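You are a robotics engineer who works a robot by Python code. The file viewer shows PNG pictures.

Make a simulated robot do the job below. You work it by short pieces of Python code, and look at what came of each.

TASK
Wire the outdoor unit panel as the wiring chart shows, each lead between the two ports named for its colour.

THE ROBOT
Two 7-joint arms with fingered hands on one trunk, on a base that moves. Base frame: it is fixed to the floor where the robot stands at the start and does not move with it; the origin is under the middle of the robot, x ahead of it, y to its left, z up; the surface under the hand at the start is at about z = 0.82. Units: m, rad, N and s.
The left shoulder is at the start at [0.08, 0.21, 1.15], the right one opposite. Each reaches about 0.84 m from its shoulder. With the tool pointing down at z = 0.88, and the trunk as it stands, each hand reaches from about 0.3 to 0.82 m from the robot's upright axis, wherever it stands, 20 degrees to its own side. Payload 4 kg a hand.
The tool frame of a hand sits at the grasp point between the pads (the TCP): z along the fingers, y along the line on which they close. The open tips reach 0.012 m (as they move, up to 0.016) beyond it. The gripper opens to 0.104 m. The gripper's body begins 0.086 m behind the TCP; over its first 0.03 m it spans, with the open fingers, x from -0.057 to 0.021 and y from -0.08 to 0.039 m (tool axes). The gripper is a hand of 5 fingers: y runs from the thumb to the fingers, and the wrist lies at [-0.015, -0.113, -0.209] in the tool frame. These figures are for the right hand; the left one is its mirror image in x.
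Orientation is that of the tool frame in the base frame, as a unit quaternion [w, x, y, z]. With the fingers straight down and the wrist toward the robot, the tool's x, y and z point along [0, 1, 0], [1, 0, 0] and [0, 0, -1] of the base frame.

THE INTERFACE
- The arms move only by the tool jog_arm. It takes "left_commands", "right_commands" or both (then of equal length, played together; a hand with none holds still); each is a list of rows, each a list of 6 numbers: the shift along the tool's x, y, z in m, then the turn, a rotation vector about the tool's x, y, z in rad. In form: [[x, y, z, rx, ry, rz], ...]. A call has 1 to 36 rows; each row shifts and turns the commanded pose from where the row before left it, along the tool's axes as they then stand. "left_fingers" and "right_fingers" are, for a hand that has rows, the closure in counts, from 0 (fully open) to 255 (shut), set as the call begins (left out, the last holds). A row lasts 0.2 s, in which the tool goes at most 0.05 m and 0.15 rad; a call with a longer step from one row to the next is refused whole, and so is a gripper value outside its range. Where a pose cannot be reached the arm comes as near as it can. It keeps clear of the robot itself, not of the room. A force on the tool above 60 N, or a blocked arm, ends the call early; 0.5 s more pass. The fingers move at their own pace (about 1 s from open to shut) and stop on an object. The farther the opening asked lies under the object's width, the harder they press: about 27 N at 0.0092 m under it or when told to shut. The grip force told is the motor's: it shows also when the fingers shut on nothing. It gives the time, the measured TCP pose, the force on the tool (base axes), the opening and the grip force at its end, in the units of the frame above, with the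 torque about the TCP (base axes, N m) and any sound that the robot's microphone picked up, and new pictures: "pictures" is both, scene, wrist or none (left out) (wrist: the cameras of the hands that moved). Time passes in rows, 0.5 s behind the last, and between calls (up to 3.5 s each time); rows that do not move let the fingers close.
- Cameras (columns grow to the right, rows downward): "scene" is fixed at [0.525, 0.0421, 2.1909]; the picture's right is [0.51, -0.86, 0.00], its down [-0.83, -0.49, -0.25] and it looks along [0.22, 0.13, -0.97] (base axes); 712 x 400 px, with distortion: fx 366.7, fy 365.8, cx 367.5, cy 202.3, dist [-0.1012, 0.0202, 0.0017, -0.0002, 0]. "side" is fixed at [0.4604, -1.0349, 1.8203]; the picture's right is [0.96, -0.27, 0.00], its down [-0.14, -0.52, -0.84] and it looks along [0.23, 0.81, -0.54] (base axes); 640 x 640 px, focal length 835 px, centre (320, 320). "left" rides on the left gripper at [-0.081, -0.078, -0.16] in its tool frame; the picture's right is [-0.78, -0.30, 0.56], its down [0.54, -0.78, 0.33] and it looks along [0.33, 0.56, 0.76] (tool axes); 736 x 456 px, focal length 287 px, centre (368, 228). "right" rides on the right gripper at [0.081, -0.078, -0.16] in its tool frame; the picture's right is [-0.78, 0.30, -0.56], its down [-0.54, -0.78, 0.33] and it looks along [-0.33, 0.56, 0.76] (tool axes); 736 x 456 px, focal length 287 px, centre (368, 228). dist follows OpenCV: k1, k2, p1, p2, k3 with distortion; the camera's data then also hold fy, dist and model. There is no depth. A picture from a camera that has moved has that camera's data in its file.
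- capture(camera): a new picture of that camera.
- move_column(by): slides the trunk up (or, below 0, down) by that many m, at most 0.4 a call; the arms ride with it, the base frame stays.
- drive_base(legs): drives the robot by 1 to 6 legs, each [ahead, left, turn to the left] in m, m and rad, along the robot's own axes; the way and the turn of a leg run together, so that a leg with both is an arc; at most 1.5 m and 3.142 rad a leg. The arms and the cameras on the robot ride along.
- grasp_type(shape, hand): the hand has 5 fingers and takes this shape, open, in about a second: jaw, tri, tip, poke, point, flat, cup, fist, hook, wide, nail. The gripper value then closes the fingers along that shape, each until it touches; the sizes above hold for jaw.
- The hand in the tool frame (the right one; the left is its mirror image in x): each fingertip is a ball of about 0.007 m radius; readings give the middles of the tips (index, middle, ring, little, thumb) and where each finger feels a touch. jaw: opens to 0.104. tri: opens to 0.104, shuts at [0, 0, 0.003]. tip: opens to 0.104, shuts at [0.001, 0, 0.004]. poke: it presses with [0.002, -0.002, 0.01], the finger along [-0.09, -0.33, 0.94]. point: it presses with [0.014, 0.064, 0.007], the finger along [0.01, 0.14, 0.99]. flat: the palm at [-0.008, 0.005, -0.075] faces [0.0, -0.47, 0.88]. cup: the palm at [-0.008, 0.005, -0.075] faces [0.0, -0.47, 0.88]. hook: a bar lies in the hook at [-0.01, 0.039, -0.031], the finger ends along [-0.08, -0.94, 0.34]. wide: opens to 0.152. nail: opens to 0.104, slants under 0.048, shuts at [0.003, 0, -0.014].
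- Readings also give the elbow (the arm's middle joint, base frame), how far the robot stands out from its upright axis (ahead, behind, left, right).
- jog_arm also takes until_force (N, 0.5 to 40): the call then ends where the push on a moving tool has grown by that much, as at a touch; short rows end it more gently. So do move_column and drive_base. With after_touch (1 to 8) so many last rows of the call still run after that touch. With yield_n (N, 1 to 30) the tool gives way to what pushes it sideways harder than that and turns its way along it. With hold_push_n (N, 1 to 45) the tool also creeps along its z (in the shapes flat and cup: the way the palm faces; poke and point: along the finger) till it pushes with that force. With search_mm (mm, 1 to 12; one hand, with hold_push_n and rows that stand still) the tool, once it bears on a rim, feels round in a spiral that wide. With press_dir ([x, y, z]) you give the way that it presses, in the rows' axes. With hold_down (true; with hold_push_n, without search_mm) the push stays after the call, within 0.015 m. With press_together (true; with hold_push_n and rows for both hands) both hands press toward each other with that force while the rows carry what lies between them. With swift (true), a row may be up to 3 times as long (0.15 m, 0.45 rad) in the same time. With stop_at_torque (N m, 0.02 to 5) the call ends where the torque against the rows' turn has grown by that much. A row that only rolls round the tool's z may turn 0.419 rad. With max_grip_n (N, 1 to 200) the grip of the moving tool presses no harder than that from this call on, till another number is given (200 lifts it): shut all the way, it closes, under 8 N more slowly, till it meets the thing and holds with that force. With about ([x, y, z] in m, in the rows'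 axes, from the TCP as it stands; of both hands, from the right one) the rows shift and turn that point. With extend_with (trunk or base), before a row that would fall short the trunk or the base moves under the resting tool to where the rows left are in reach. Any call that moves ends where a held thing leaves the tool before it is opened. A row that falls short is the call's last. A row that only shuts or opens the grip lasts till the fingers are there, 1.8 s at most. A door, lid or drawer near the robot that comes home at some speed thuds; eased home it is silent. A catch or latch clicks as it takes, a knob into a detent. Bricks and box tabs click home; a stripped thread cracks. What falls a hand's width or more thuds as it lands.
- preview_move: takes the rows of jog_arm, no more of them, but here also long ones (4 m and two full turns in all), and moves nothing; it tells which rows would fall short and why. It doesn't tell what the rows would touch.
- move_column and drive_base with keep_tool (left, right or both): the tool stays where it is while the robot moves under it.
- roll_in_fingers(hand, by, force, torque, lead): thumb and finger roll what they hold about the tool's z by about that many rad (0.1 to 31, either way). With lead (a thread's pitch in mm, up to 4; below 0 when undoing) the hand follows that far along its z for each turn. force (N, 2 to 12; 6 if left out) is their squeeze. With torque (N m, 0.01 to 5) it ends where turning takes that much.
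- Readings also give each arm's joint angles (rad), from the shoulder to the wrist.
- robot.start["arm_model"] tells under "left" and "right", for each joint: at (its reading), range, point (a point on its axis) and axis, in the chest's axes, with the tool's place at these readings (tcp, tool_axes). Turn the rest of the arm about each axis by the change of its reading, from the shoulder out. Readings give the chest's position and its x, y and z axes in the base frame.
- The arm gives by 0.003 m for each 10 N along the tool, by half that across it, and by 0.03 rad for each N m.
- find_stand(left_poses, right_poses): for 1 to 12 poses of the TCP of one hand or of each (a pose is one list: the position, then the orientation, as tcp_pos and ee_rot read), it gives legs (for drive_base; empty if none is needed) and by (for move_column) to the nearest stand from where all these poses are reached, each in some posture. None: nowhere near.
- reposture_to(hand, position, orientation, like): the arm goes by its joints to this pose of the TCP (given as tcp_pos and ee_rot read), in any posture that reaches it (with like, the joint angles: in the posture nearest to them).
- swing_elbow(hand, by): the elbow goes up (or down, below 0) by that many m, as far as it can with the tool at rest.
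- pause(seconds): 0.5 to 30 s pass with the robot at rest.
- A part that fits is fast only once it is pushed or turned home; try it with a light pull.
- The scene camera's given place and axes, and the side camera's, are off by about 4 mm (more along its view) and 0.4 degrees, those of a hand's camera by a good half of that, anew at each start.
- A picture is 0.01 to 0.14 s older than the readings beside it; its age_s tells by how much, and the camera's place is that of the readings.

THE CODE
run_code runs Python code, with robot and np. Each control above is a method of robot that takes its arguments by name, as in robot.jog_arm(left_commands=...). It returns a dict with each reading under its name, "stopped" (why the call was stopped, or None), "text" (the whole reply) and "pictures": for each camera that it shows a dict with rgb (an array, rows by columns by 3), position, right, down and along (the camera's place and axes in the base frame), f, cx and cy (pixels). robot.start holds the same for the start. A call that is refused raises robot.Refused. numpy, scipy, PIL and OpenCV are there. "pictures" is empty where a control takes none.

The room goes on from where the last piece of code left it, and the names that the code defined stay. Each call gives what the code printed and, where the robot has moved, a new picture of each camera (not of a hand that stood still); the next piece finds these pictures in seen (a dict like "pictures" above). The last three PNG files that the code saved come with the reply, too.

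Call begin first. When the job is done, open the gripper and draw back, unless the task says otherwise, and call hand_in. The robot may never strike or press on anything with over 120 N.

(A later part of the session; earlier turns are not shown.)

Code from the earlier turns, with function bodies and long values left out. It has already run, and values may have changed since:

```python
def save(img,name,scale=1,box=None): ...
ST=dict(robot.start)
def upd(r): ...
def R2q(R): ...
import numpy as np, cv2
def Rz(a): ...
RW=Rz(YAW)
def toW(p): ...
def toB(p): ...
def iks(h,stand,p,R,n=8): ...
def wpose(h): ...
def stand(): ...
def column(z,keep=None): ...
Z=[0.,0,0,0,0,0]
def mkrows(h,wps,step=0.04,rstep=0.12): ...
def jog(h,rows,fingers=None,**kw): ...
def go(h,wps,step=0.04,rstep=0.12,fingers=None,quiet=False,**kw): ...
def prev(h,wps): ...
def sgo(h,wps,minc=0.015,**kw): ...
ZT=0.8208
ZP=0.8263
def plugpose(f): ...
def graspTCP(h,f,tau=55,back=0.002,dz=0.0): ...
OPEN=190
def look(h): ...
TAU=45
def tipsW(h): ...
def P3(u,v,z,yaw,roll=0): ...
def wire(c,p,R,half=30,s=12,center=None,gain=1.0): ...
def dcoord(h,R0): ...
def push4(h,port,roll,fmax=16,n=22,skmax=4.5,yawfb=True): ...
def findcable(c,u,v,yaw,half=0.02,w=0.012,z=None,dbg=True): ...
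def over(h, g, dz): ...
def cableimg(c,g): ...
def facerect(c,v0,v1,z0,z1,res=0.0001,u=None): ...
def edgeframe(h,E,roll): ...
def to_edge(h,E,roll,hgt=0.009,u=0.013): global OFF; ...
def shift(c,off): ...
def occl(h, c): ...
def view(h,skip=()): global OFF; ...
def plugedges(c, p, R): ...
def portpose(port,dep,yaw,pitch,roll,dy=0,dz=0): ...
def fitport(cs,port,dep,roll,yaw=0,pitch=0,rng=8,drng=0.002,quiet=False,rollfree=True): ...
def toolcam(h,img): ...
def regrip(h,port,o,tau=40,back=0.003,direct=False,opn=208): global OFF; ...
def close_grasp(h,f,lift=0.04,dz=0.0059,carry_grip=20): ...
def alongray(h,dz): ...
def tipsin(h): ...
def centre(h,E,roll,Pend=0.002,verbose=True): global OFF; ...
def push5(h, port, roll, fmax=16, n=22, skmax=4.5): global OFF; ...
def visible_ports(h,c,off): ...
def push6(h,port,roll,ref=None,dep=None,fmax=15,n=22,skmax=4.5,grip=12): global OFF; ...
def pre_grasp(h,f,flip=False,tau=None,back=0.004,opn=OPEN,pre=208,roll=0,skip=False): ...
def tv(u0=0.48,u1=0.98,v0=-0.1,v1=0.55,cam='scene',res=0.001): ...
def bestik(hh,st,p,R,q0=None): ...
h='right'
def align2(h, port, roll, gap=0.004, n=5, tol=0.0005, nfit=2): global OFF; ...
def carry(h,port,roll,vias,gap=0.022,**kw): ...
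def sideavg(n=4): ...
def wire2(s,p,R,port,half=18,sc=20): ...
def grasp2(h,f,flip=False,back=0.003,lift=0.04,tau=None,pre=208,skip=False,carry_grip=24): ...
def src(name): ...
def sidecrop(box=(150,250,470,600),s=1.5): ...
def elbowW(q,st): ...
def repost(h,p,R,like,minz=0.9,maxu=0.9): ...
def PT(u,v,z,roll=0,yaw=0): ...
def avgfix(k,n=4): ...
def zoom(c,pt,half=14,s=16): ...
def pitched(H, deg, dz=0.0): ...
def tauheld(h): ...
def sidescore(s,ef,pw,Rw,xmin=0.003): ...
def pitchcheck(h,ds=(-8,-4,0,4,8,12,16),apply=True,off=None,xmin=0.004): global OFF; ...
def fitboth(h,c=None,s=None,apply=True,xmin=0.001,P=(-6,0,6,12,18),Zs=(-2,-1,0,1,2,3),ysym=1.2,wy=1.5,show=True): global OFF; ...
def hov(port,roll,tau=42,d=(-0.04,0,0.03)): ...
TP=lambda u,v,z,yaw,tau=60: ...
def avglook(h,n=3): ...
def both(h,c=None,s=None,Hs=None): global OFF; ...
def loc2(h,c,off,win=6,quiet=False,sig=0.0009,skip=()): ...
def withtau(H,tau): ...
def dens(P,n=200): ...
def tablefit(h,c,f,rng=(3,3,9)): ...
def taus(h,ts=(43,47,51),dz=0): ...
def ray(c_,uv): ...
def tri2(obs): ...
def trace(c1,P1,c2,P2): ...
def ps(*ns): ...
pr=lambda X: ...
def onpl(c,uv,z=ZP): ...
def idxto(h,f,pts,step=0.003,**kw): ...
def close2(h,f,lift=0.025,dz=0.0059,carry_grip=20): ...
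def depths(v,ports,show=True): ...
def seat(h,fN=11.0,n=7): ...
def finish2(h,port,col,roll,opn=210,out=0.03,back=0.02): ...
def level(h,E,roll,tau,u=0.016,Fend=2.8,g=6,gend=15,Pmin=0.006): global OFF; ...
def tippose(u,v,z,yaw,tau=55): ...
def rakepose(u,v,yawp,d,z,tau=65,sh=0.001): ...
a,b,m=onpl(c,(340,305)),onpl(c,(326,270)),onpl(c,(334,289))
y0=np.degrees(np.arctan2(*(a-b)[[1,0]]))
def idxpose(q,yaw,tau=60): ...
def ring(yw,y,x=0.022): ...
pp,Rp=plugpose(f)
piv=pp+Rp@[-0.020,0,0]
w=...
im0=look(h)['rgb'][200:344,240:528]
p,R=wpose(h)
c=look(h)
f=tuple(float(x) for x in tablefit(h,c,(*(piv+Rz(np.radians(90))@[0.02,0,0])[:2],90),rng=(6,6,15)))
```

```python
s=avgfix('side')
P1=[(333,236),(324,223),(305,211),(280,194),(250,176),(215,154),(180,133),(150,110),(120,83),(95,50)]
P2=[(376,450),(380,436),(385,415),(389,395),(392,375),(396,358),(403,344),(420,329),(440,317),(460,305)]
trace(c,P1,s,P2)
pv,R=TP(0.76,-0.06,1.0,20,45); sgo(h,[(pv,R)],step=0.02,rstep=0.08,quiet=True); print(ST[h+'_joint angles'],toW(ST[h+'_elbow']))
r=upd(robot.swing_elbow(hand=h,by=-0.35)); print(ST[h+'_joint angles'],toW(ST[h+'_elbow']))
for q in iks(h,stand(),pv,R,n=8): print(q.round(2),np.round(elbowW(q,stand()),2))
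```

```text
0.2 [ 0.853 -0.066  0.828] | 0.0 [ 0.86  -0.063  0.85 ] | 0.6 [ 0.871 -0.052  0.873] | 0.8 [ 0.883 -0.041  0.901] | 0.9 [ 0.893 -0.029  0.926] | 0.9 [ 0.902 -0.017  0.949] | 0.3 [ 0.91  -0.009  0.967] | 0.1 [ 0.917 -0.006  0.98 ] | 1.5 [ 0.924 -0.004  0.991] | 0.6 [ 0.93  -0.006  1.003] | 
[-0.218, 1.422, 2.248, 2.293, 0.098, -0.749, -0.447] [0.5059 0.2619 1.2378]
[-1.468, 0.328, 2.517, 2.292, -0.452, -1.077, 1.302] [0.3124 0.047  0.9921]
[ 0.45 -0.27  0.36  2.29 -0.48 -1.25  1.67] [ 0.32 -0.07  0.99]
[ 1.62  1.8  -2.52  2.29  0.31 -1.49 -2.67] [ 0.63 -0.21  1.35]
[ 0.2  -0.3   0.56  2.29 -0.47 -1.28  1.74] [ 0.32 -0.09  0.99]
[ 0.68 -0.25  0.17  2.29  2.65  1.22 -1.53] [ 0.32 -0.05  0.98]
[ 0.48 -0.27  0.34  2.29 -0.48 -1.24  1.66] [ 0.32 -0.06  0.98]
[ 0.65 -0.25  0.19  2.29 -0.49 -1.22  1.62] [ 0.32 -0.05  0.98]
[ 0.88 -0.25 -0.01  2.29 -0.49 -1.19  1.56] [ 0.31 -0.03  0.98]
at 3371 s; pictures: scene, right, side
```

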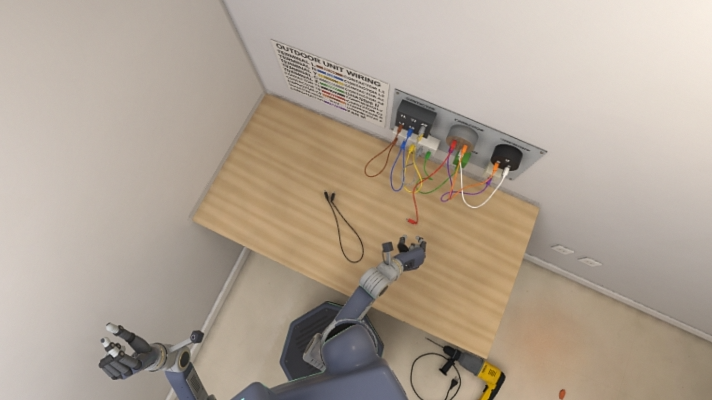

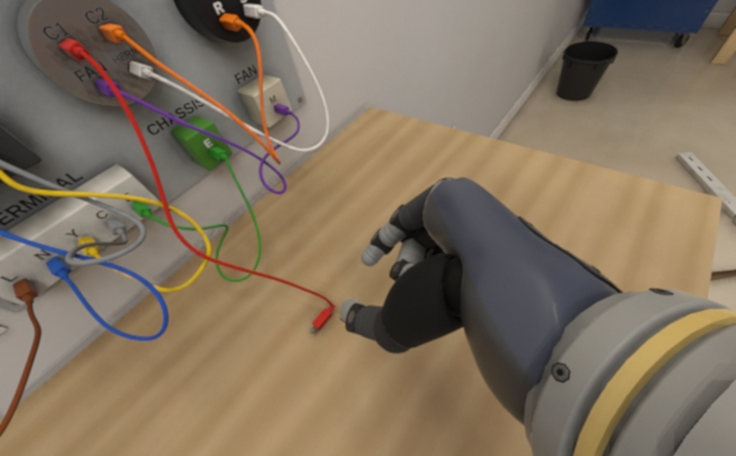

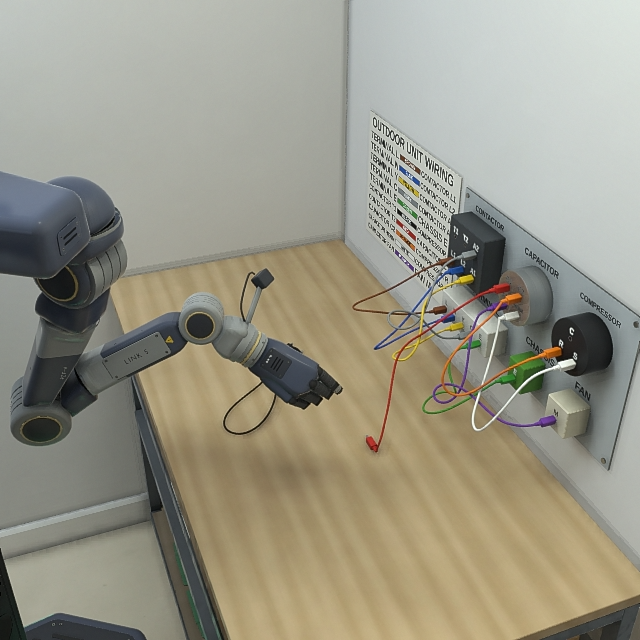

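```python
r=upd(robot.reposture_to(hand=h,position=[float(x) for x in toB(pv)],orientation=R2q(RW@R),like=[0.48,-0.27,0.34,2.29,-0.48,-1.24,1.66])); print(r['stopped'],ST[h+'_joint angles'],toW(ST[h+'_elbow']))
p,R=graspTCP(h,f,TAU)
sgo(h,[TP(0.77,-0.08,0.95,60,45),(p+[-0.06,-0.04,0.055],R)],step=0.02,rstep=0.08,quiet=True,fingers=205); column(1.25,keep=h); print(ST[h+'_joint angles'],toW(ST[h+'_elbow']))
c=look(h); f=tuple(float(x) for x in tablefit(h,c,f)); print(f); ims=[wire(c,*plugpose(f),half=50,s=4,gain=1.1)]
c,im=idxto(h,f,[(6,45,30),(6,20,17)],step=0.005); ims.append(im)
c,im=idxto(h,f,[(6,2,16)],step=0.002); ims.append(im)
save(np.vstack(ims),'a.png')
```

```text
None [0.471, -0.279, 0.368, 2.293, -0.452, -1.227, 1.651] [ 0.3159 -0.0611  0.9855]
[-0.607, -0.543, 1.852, 1.473, 1.4, -1.182, -0.171] [ 0.3892 -0.17    0.9908]
fit3 {'x': -0.0, 'y': 0.0, 'yaw': -0.1} score 1.05 n=80
(0.8528492659230773, -0.04359925451712864, 89.94939750320454)
[[7.3, 20.9, 17.2], [6.7, 56.5, 18.5]] [-0.  -0.3 -0.3] None
[[4.0, 1.5, 16.4], [3.6, 37.1, 17.5]] [-1.3 -1.3  0.6] None
at 3388 s; pictures: scene, right, left, side, a.png
```

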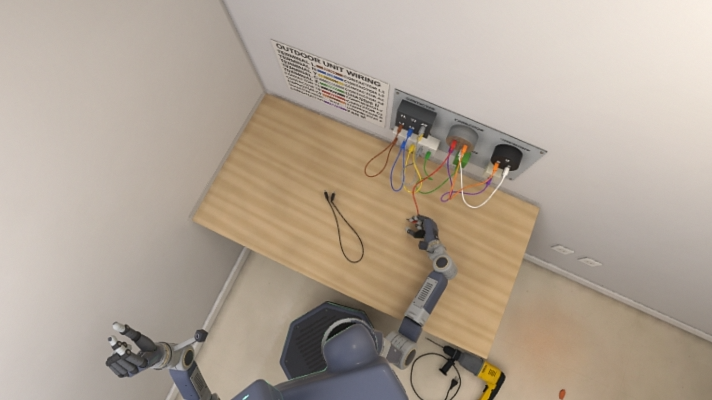

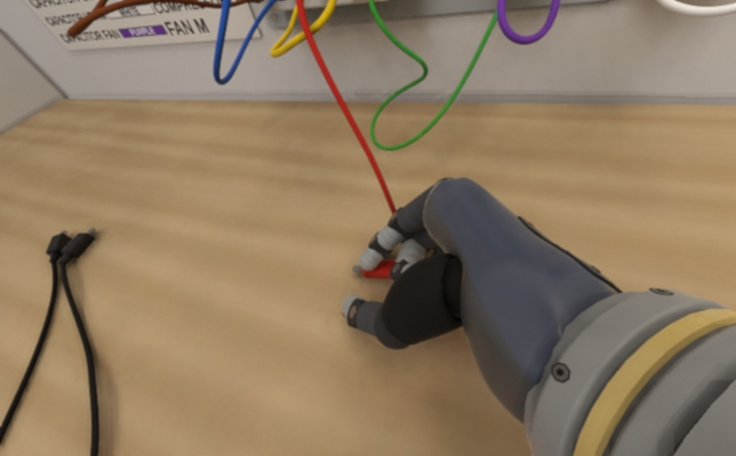

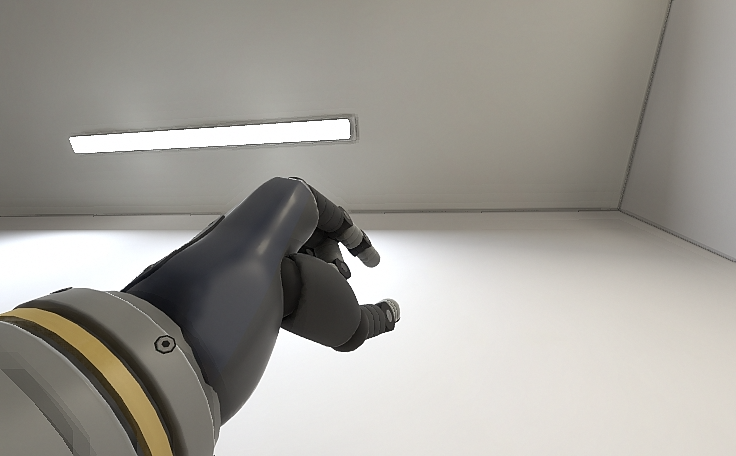

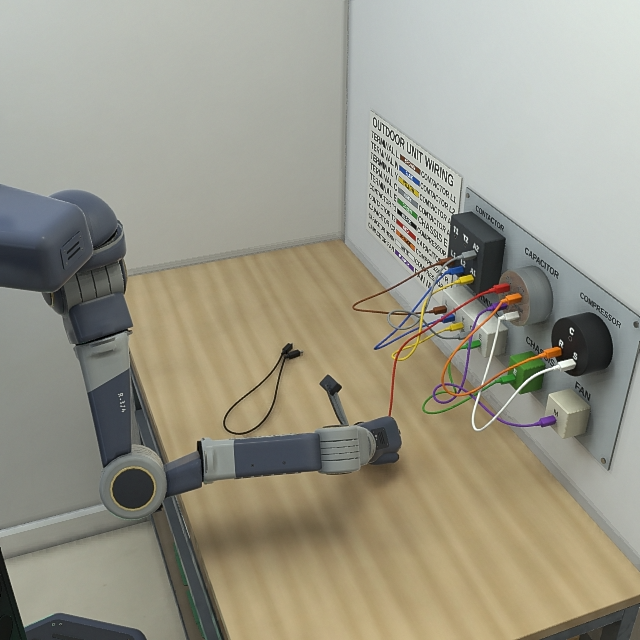

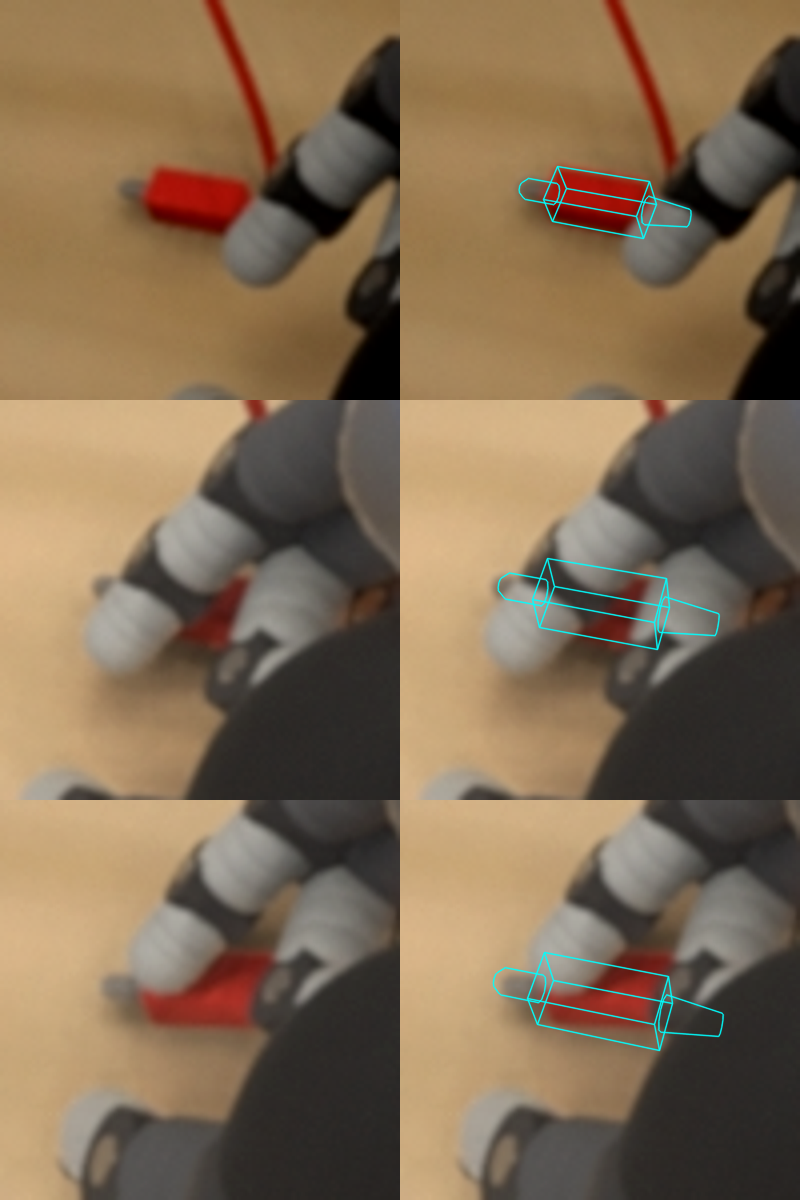

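```python
ims=[]
c,im=idxto(h,f,[(6,-10,15)],step=0.002); ims.append(im)
c,im=idxto(h,f,[(5,-20,13)],step=0.002); ims.append(im)
f1=tuple(float(x) for x in tablefit(h,c,(f[0]+0.008,f[1],f[2]+25),rng=(5,5,15))); print(f1); ims.append(wire(c,*plugpose(f1),half=50,s=4,gain=1.1))
save(np.vstack(ims),'a.png')
```

```text
[[8.9, -9.2, 14.3], [8.5, 26.4, 15.5]] [0.7 0.9 0.9] None
[[3.1, -21.4, 13.1], [2.7, 14.2, 14.4]] [-0.3 -0.7  0. ] None
fit3 {'x': -0.1, 'y': -0.2, 'yaw': 2.5} score 1.14 n=42
(0.8668091317447392, -0.048984303744023835, 131.09874052696463)
at 3393 s; pictures: scene, right, side, a.png
```

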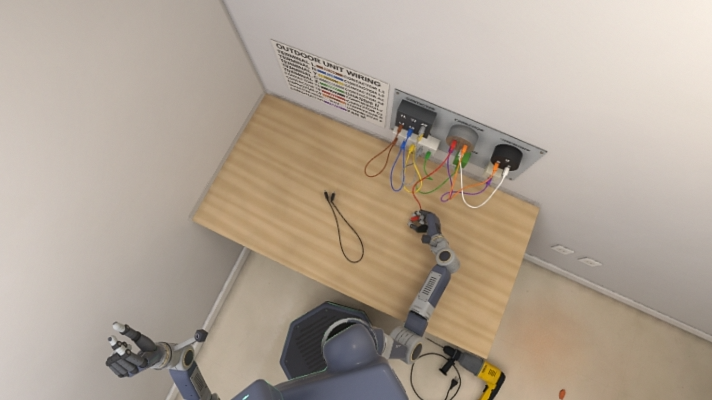

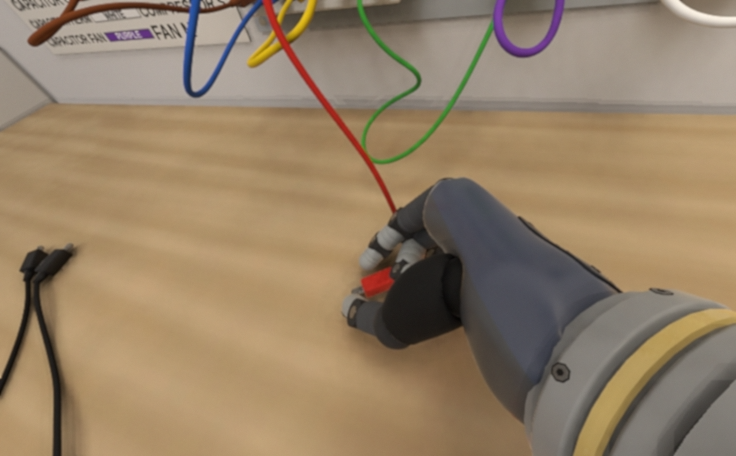

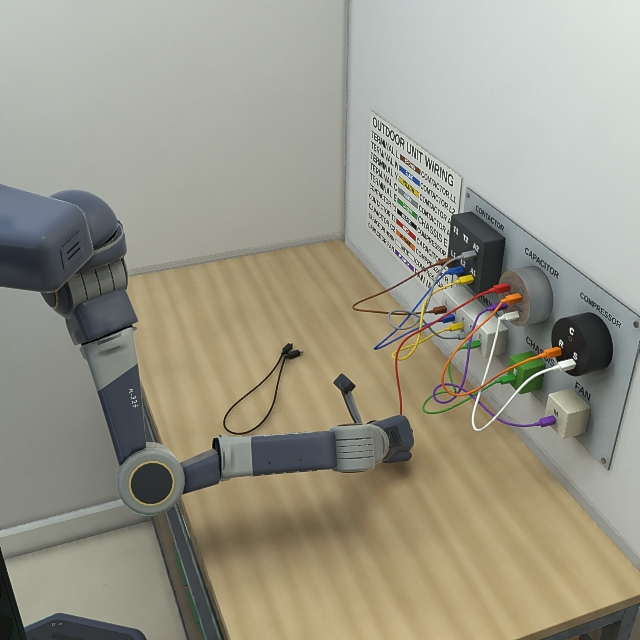

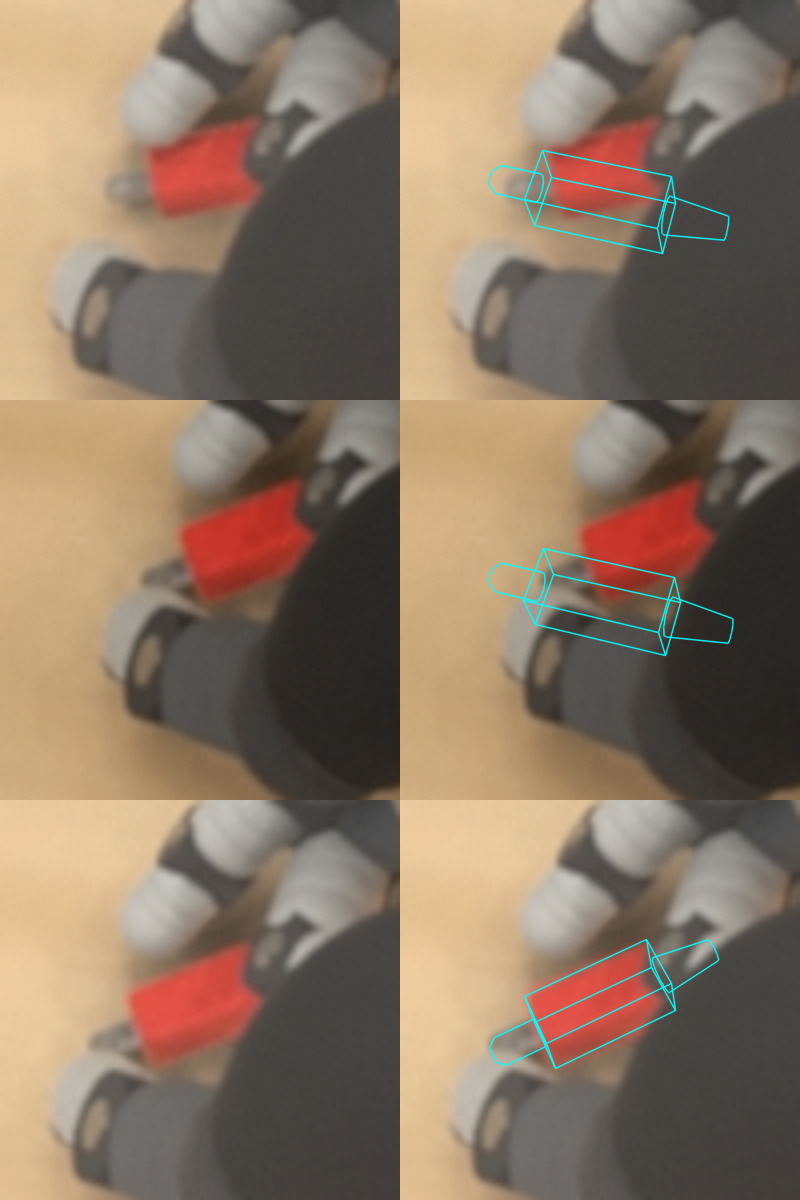

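```python
def pinchto(h,u,v,yaw,z,back=0.0,step=0.002,**kw):
    R=TP(u,v,z,yaw,TAU)[1]; m=np.mean(np.array(ST[h+'_fingertips'])[[0,4]],0)
    q=np.array([u,v,z])+Rz(np.radians(yaw))@[-back,0.001,0]; w=[(q-R@m,R)]; t=prev(h,w)['text']
    if not t.startswith('every'): raise Exception(t.split(chr(10))[0])
    return go(h,w,step=step,rstep=0.03,quiet=True,until_force=3,**kw)
f=f1; jog(h,[Z]*2,fingers=198)
pinchto(h,f[0],f[1],108,ZP+0.012,back=-0.003); c=look(h); f=tuple(float(x) for x in tablefit(h,c,f,rng=(5,5,15))); print(f); ims=[wire(c,*plugpose(f),half=50,s=4,gain=1.1)]
pinchto(h,f[0],f[1],110,ZP+0.007,back=0.0); c=look(h); f=tuple(float(x) for x in tablefit(h,c,f,rng=(5,5,15))); print(f); ims.append(wire(c,*plugpose(f),half=50,s=4,gain=1.1))
pp,Rp=plugpose(f); print(((tipsW(h)[[0,4]]-pp)@Rp*1000).round(1).tolist(),ST[h+'_joint angles']); save(np.vstack(ims),'a.png')
```

```text
fit3 {'x': -4.6, 'y': -0.5, 'yaw': 2.5} score 1.00 n=57
(0.8770201593450767, -0.053197030687591254, 147.51290107824477)
fit3 {'x': -0.1, 'y': -0.1, 'yaw': 1.1} score 0.99 n=74
(0.8824896041021126, -0.05542447019949016, 153.2695610500623)
[[-7.3, -14.4, 5.3], [18.5, 13.6, 5.2]] [-1.318, -0.838, 2.054, 0.71, 1.787, -1.203, -0.648]
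at 3399 s; pictures: scene, right, side, a.png
```

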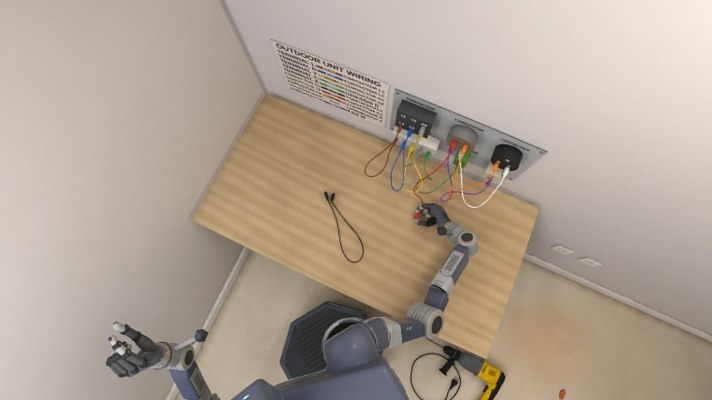

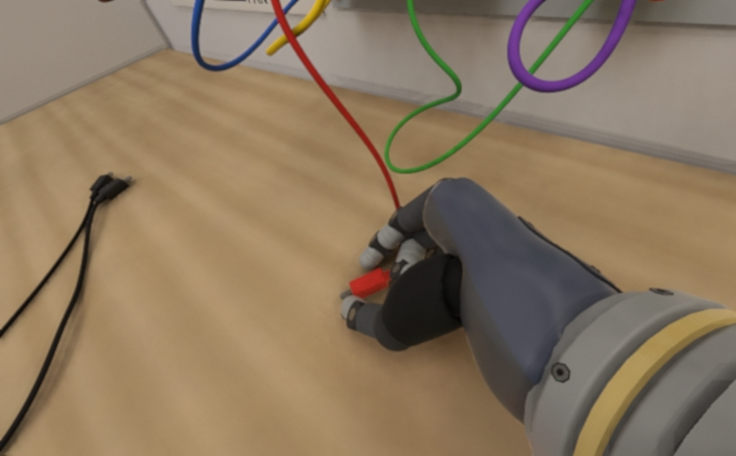

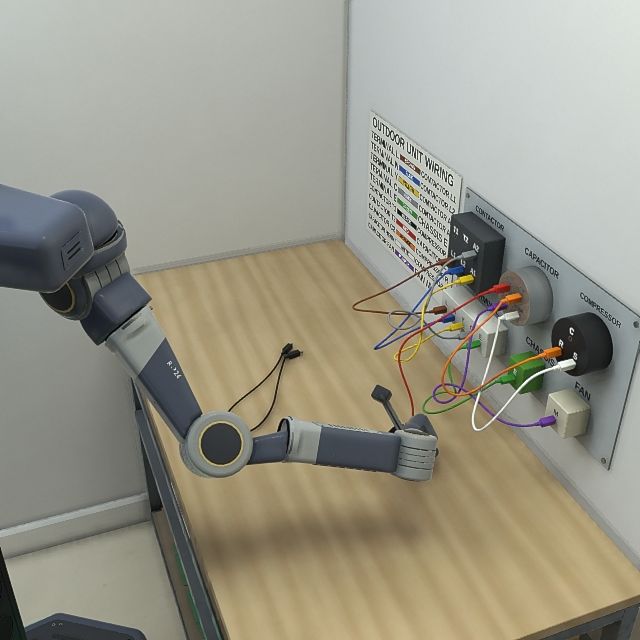

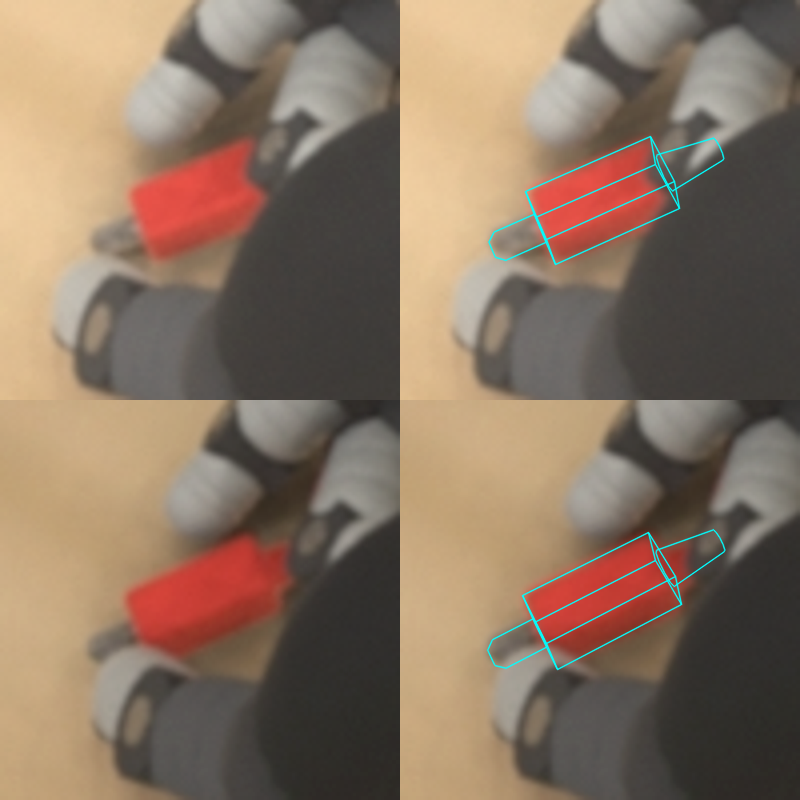

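```python
p,R=wpose(h); r=jog(h,mkrows(h,[(p-[0,0,0.005],None)],0.001),until_force=1.5); print(r['stopped'] is not None,(tipsW(h)[[0,4],2]-ZT)*1000,toW(ST[h+'_wrist_force']))
ims=[]
for g in (210,220,228,235):
    jog(h,[Z]*3,fingers=g,max_grip_n=4); c=look(h); ims.append(cv2.resize(c['rgb'][240:330,315:425],None,fx=3,fy=3,interpolation=cv2.INTER_CUBIC)); print(g,toW(ST[h+'_mean force']).round(1),ST[h+'_gripper_force'],np.linalg.norm(np.diff(np.array(ST[h+'_fingertips'])[[0,4]],axis=0)))
save(np.hstack(ims),'a.png')
```

```text
True [8.9027 9.0454] [-0.5871  0.1591  1.1   ]
210 [ 0.2 -0.3  0.4] 0.3 0.028517012466245474
220 [ 0.4 -0.1  0.5] 0.2 0.029135716912408387
228 [-0.3 -0.3  0.2] 1.1 0.02377498685593748
235 [-0.7 -0.1  0.5] 0.0 0.024364523389551456
at 3408 s; pictures: scene, right, side, a.png
```

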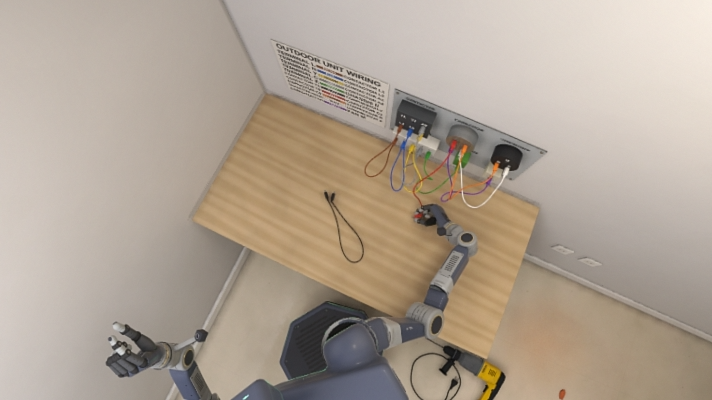

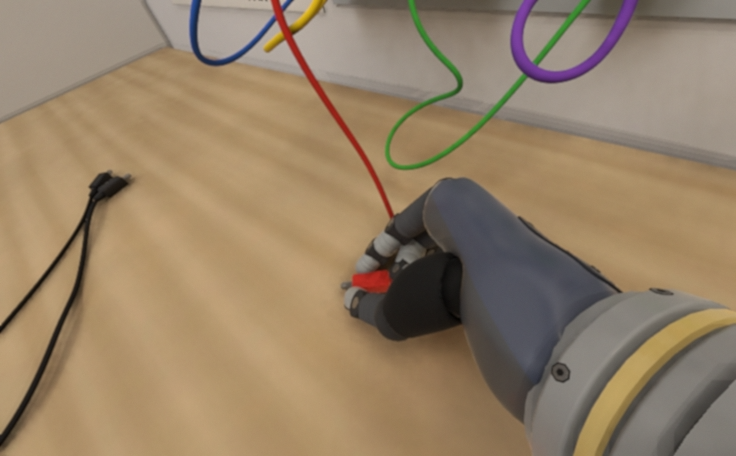

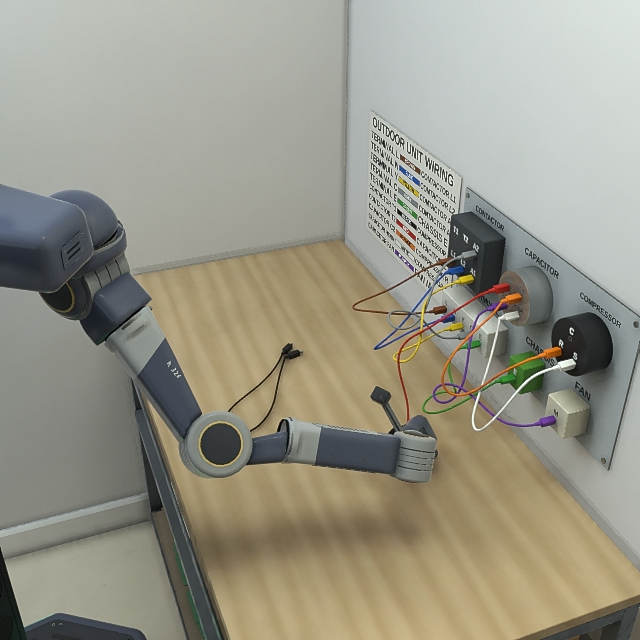

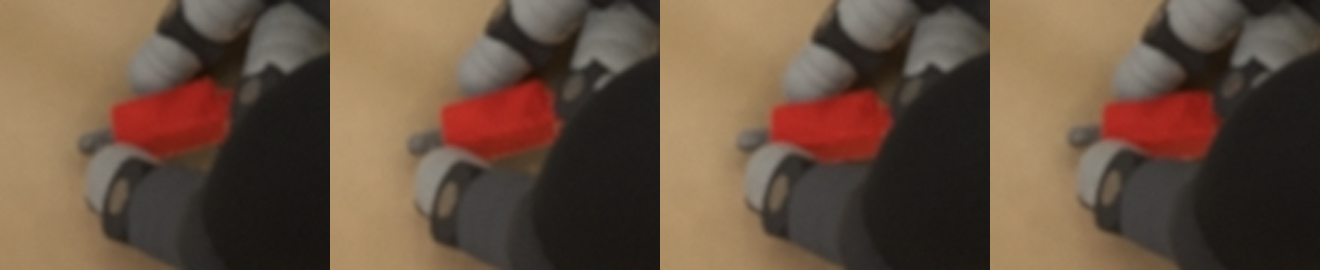

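```python
jog(h,[Z]*4,fingers=255,max_grip_n=9); c=look(h); ims=[cv2.resize(c['rgb'][240:330,315:425],None,fx=4,fy=4,interpolation=cv2.INTER_CUBIC)]; print(toW(ST[h+'_mean force']).round(1),np.array(ST[h+'_fingertips'])[[0,4]]*1000)
m=tipsW(h)[[0,4]].mean(0); print(m)
pinchto(h,m[0]-0.015,m[1]+0.004,102,m[2]+0.003); pinchto(h,m[0]-0.035,m[1]+0.01,95,m[2]+0.003)
c=look(h); ims.append(cv2.resize(c['rgb'][240:330,315:425],None,fx=4,fy=4,interpolation=cv2.INTER_CUBIC)); print(toW(ST[h+'_wrist_force']).round(1),np.array(ST[h+'_fingertips'])[[0,4]]*1000,ST[h+'_touch'])
save(np.hstack(ims),'a.png')
```

```text
[-0.2 -0.4  0.9] [[  0.9  11.9   3.9]
 [ -0.7 -13.    3. ]]
[ 0.8767 -0.052   0.8298]
[ 0.4 -0.1 -1.1] [[  0.9  11.9   3.9]
 [ -0.7 -13.    3. ]] [[-0.0004, 0.0062, 0.0031], None, None, None, [0.0008, -0.0072, 0.0034]]
at 3415 s; pictures: scene, right, side, a.png
```

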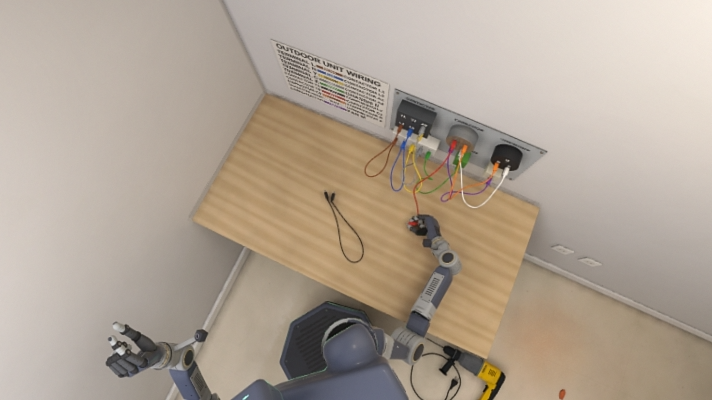

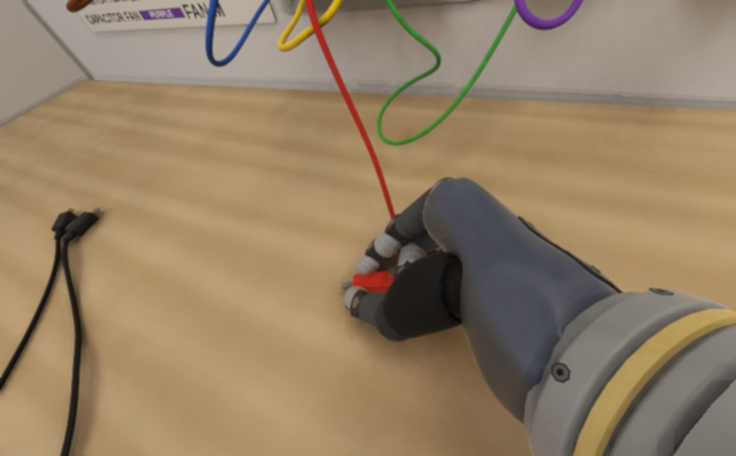

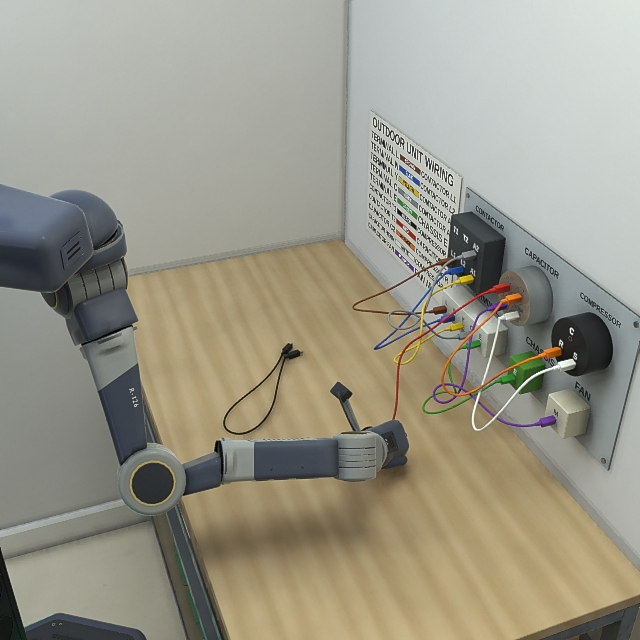

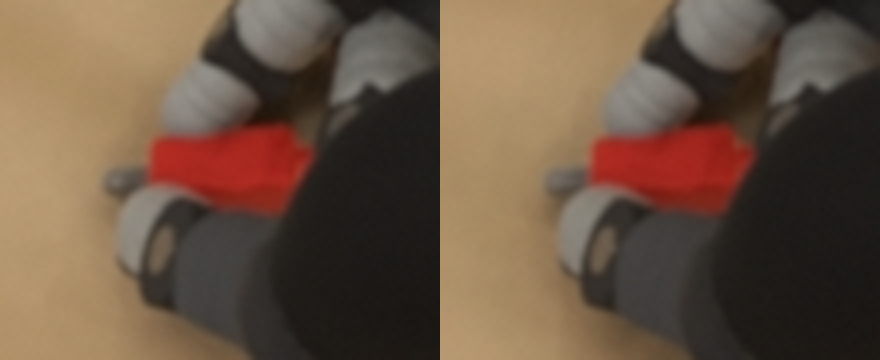

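```python
def pinchto(h,u,v,yaw,z,back=0.0,step=0.002,tau=None,side=0.0,**kw):
    R=TP(u,v,z,yaw,tau or TAU)[1]; m=np.mean(np.array(ST[h+'_fingertips'])[[0,4]],0)
    q=np.array([u,v,z])+Rz(np.radians(yaw))@[-back,side,0]; w=[(q-R@m,R)]; t=prev(h,w)['text']
    if not t.startswith('every'): raise Exception(t.split(chr(10))[0])
    return go(h,w,step=step,rstep=0.03,quiet=True,until_force=3,**kw)
zc=lambda c:cv2.resize(c['rgb'][230:330,305:425],None,fx=4,fy=4,interpolation=cv2.INTER_CUBIC)
m=tipsW(h)[[0,4]].mean(0); print(m)
pinchto(h,m[0],m[1],100,ZT+0.0105); jog(h,[Z]*2,fingers=255,max_grip_n=4)
pinchto(h,m[0],m[1],105,ZT+0.0105,tau=66); c=look(h); ims=[zc(c)]; print(ST[h+'_joint angles'],toW(ST[h+'_wrist_force']).round(1))
jog(h,[Z]*3,fingers=218); c=look(h); ims.append(zc(c))
f=tuple(float(x) for x in tablefit(h,c,(m[0]+0.004,m[1]-0.007,122),rng=(5,5,15))); pp,Rp=plugpose(f); print(f,((tipsW(h)[[0,4]]-pp)@Rp*1000).round(1).tolist())
save(np.vstack([np.hstack(ims),wire(c,pp,Rp,half=40,s=6)]),'a.png')
```

```text
[ 0.8402 -0.042   0.832 ]
[-0.972, -0.707, 1.756, 1.347, 1.241, -0.963, -0.225] [-0.7  0.2  0.3]
fit3 {'x': -0.6, 'y': -0.8, 'yaw': 3.1} score 1.09 n=44
(0.8516935988301422, -0.04990969048700207, 151.4354428982915) [[2.9, -13.6, 4.9], [24.7, 9.8, 5.4]]
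at 3423 s; pictures: scene, right, side, a.png
```

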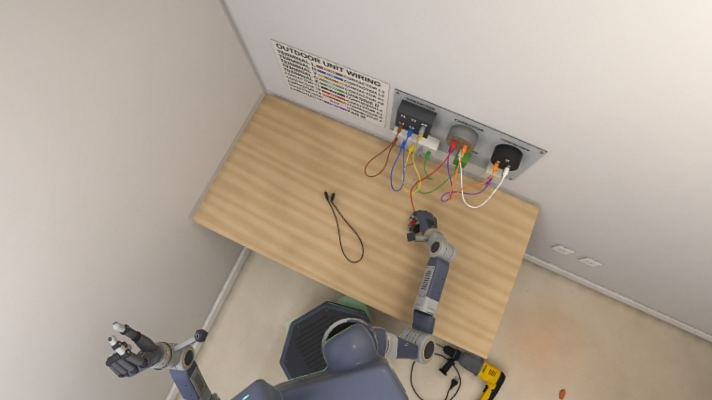

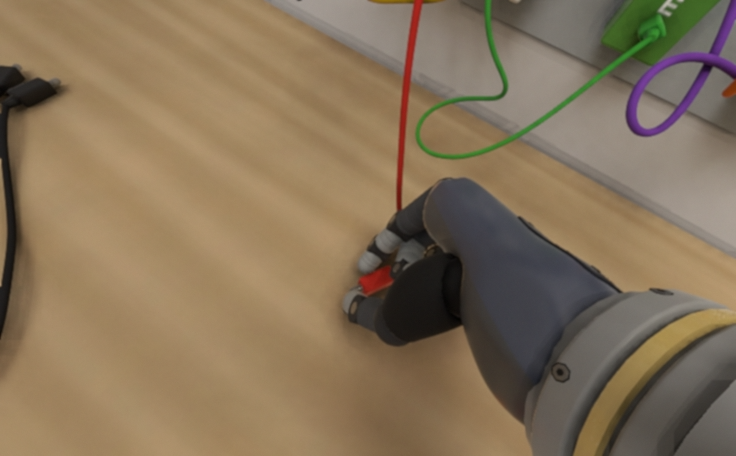

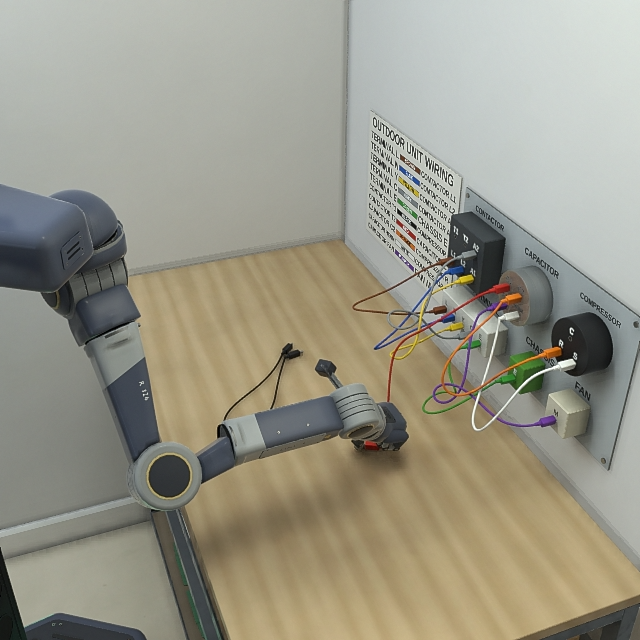

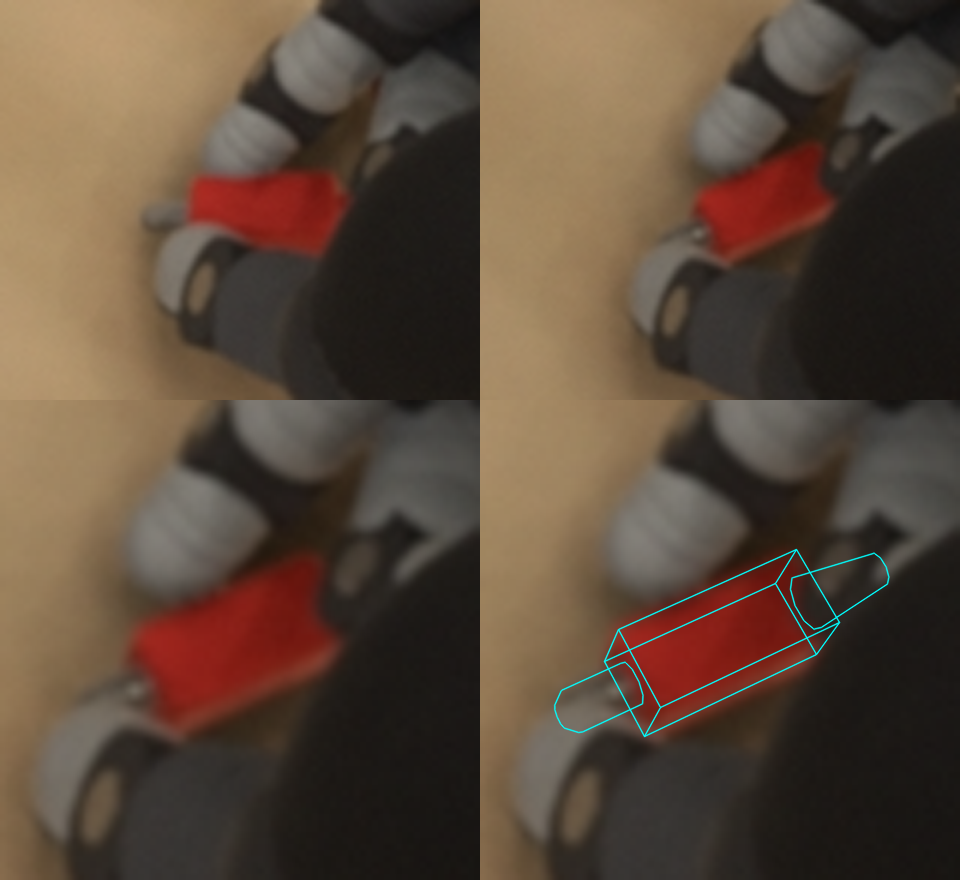

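```python
def idxrel(h,f,q,yaw,tau,step=0.002):
    pp,Rp=plugpose(f); R=TP(0.8,0,0.9,yaw,tau)[1]; w=[(pp+Rp@(np.array(q)/1000)-R@np.array(ST[h+'_fingertips'][0]),R)]
    t=prev(h,w)['text']
    if not t.startswith('every'): raise Exception(t.split(chr(10))[0])
    r=go(h,w,step=step,rstep=0.03,quiet=True,until_force=3); c=look(h); f=tuple(float(x) for x in tablefit(h,c,f,rng=(5,5,15))); pp,Rp=plugpose(f)
    print(np.round(f,4),((tipsW(h)[[0,4]]-pp)@Rp*1000).round(1).tolist(),r['stopped']); return f,wire(c,pp,Rp,half=44,s=5,gain=1.2)
jog(h,[Z]*3,fingers=203); ims=[]
f,im=idxrel(h,f,(-3,-13.5,6),108,66); ims.append(im)
f,im=idxrel(h,f,(-9,-13.5,5),112,66); ims.append(im); print(ST[h+'_joint angles'])
save(np.vstack(ims),'a.png')
```

```text
fit3 {'x': 0.6, 'y': -0.2, 'yaw': 3.6} score 0.94 n=57
[  0.8535  -0.0492 168.6638] [[-4.5, -11.5, 6.1], [27.6, 6.6, 7.7]] None
fit3 {'x': -1.0, 'y': -0.1, 'yaw': 0.4} score 0.96 n=53
[  0.8566  -0.0481 171.3585] [[-7.5, -11.5, 5.6], [24.1, 7.2, 7.3]] None
[-1.066, -0.77, 1.803, 1.236, 1.37, -1.014, -0.387]
at 3427 s; pictures: scene, right, side, a.png
```

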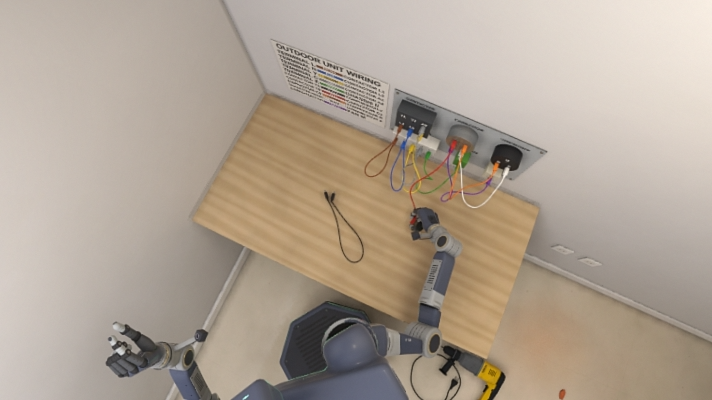

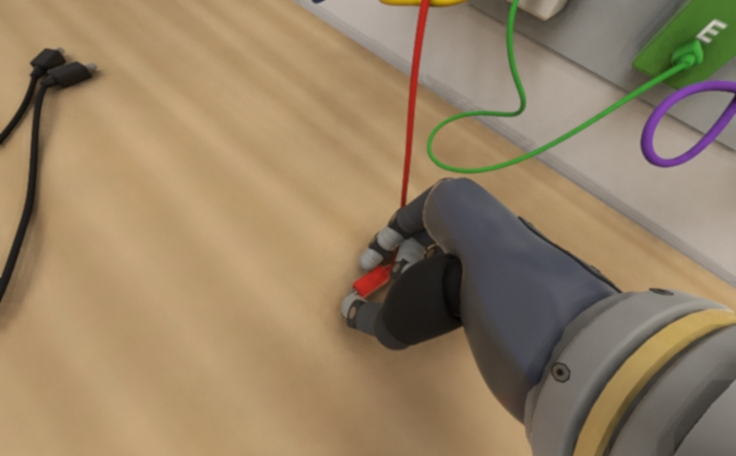

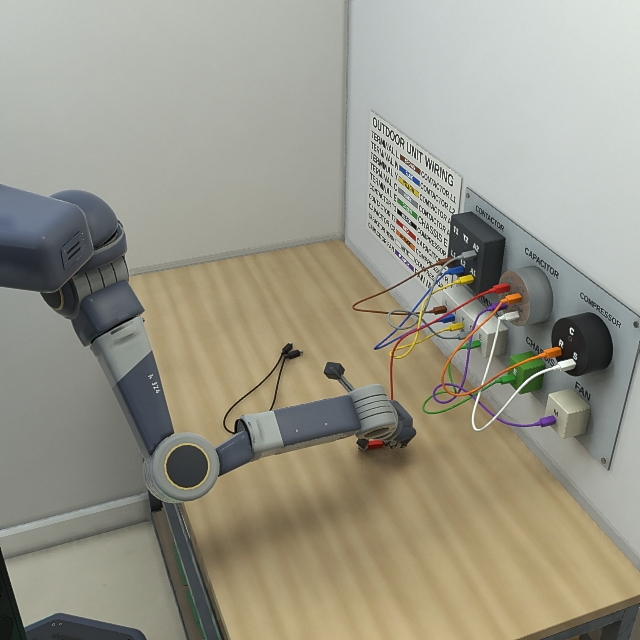

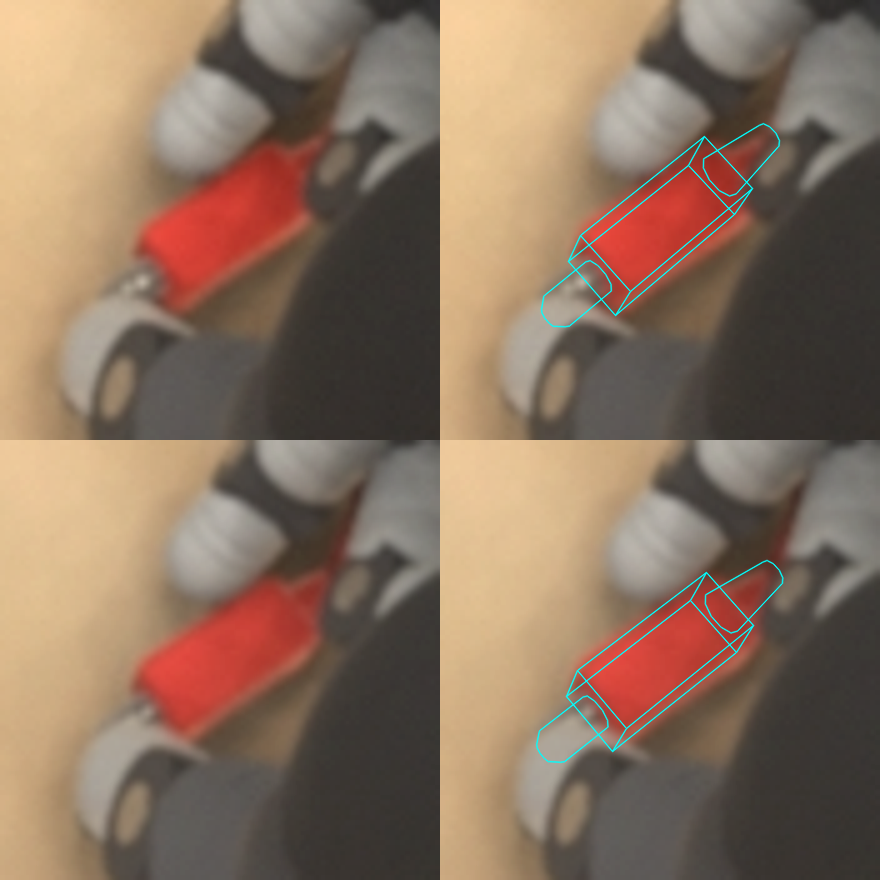

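```python
p,R=wpose(h); go(h,[(p+[0,0,0.012],None),(p+[-0.025,0.0,0.02],None),(p+[-0.06,-0.02,0.05],None)],step=0.004,quiet=True,until_force=4)
sgo(h,[TP(0.79,-0.09,0.89,45,55)],step=0.015,rstep=0.08,quiet=True,fingers=OPEN); c=look(h); save(c['rgb'],'a.png',2); print(ST[h+'_joint angles'],toW(ST[h+'_elbow']))
f=tuple(float(x) for x in tablefit(h,c,f,rng=(8,8,20))); print(f); save(wire(c,*plugpose(f),half=36,s=6),'b.png')
```

```text
[0.187, -0.298, 0.97, 1.97, 0.232, -0.93, 0.887] [ 0.3253 -0.075   0.9667]
fit3 {'x': -0.2, 'y': -0.0, 'yaw': 0.0} score 1.04 n=97
(0.8601043835440519, -0.048464487494805725, 174.7600582619334)
at 3436 s; pictures: scene, right, side, a.png, b.png
```

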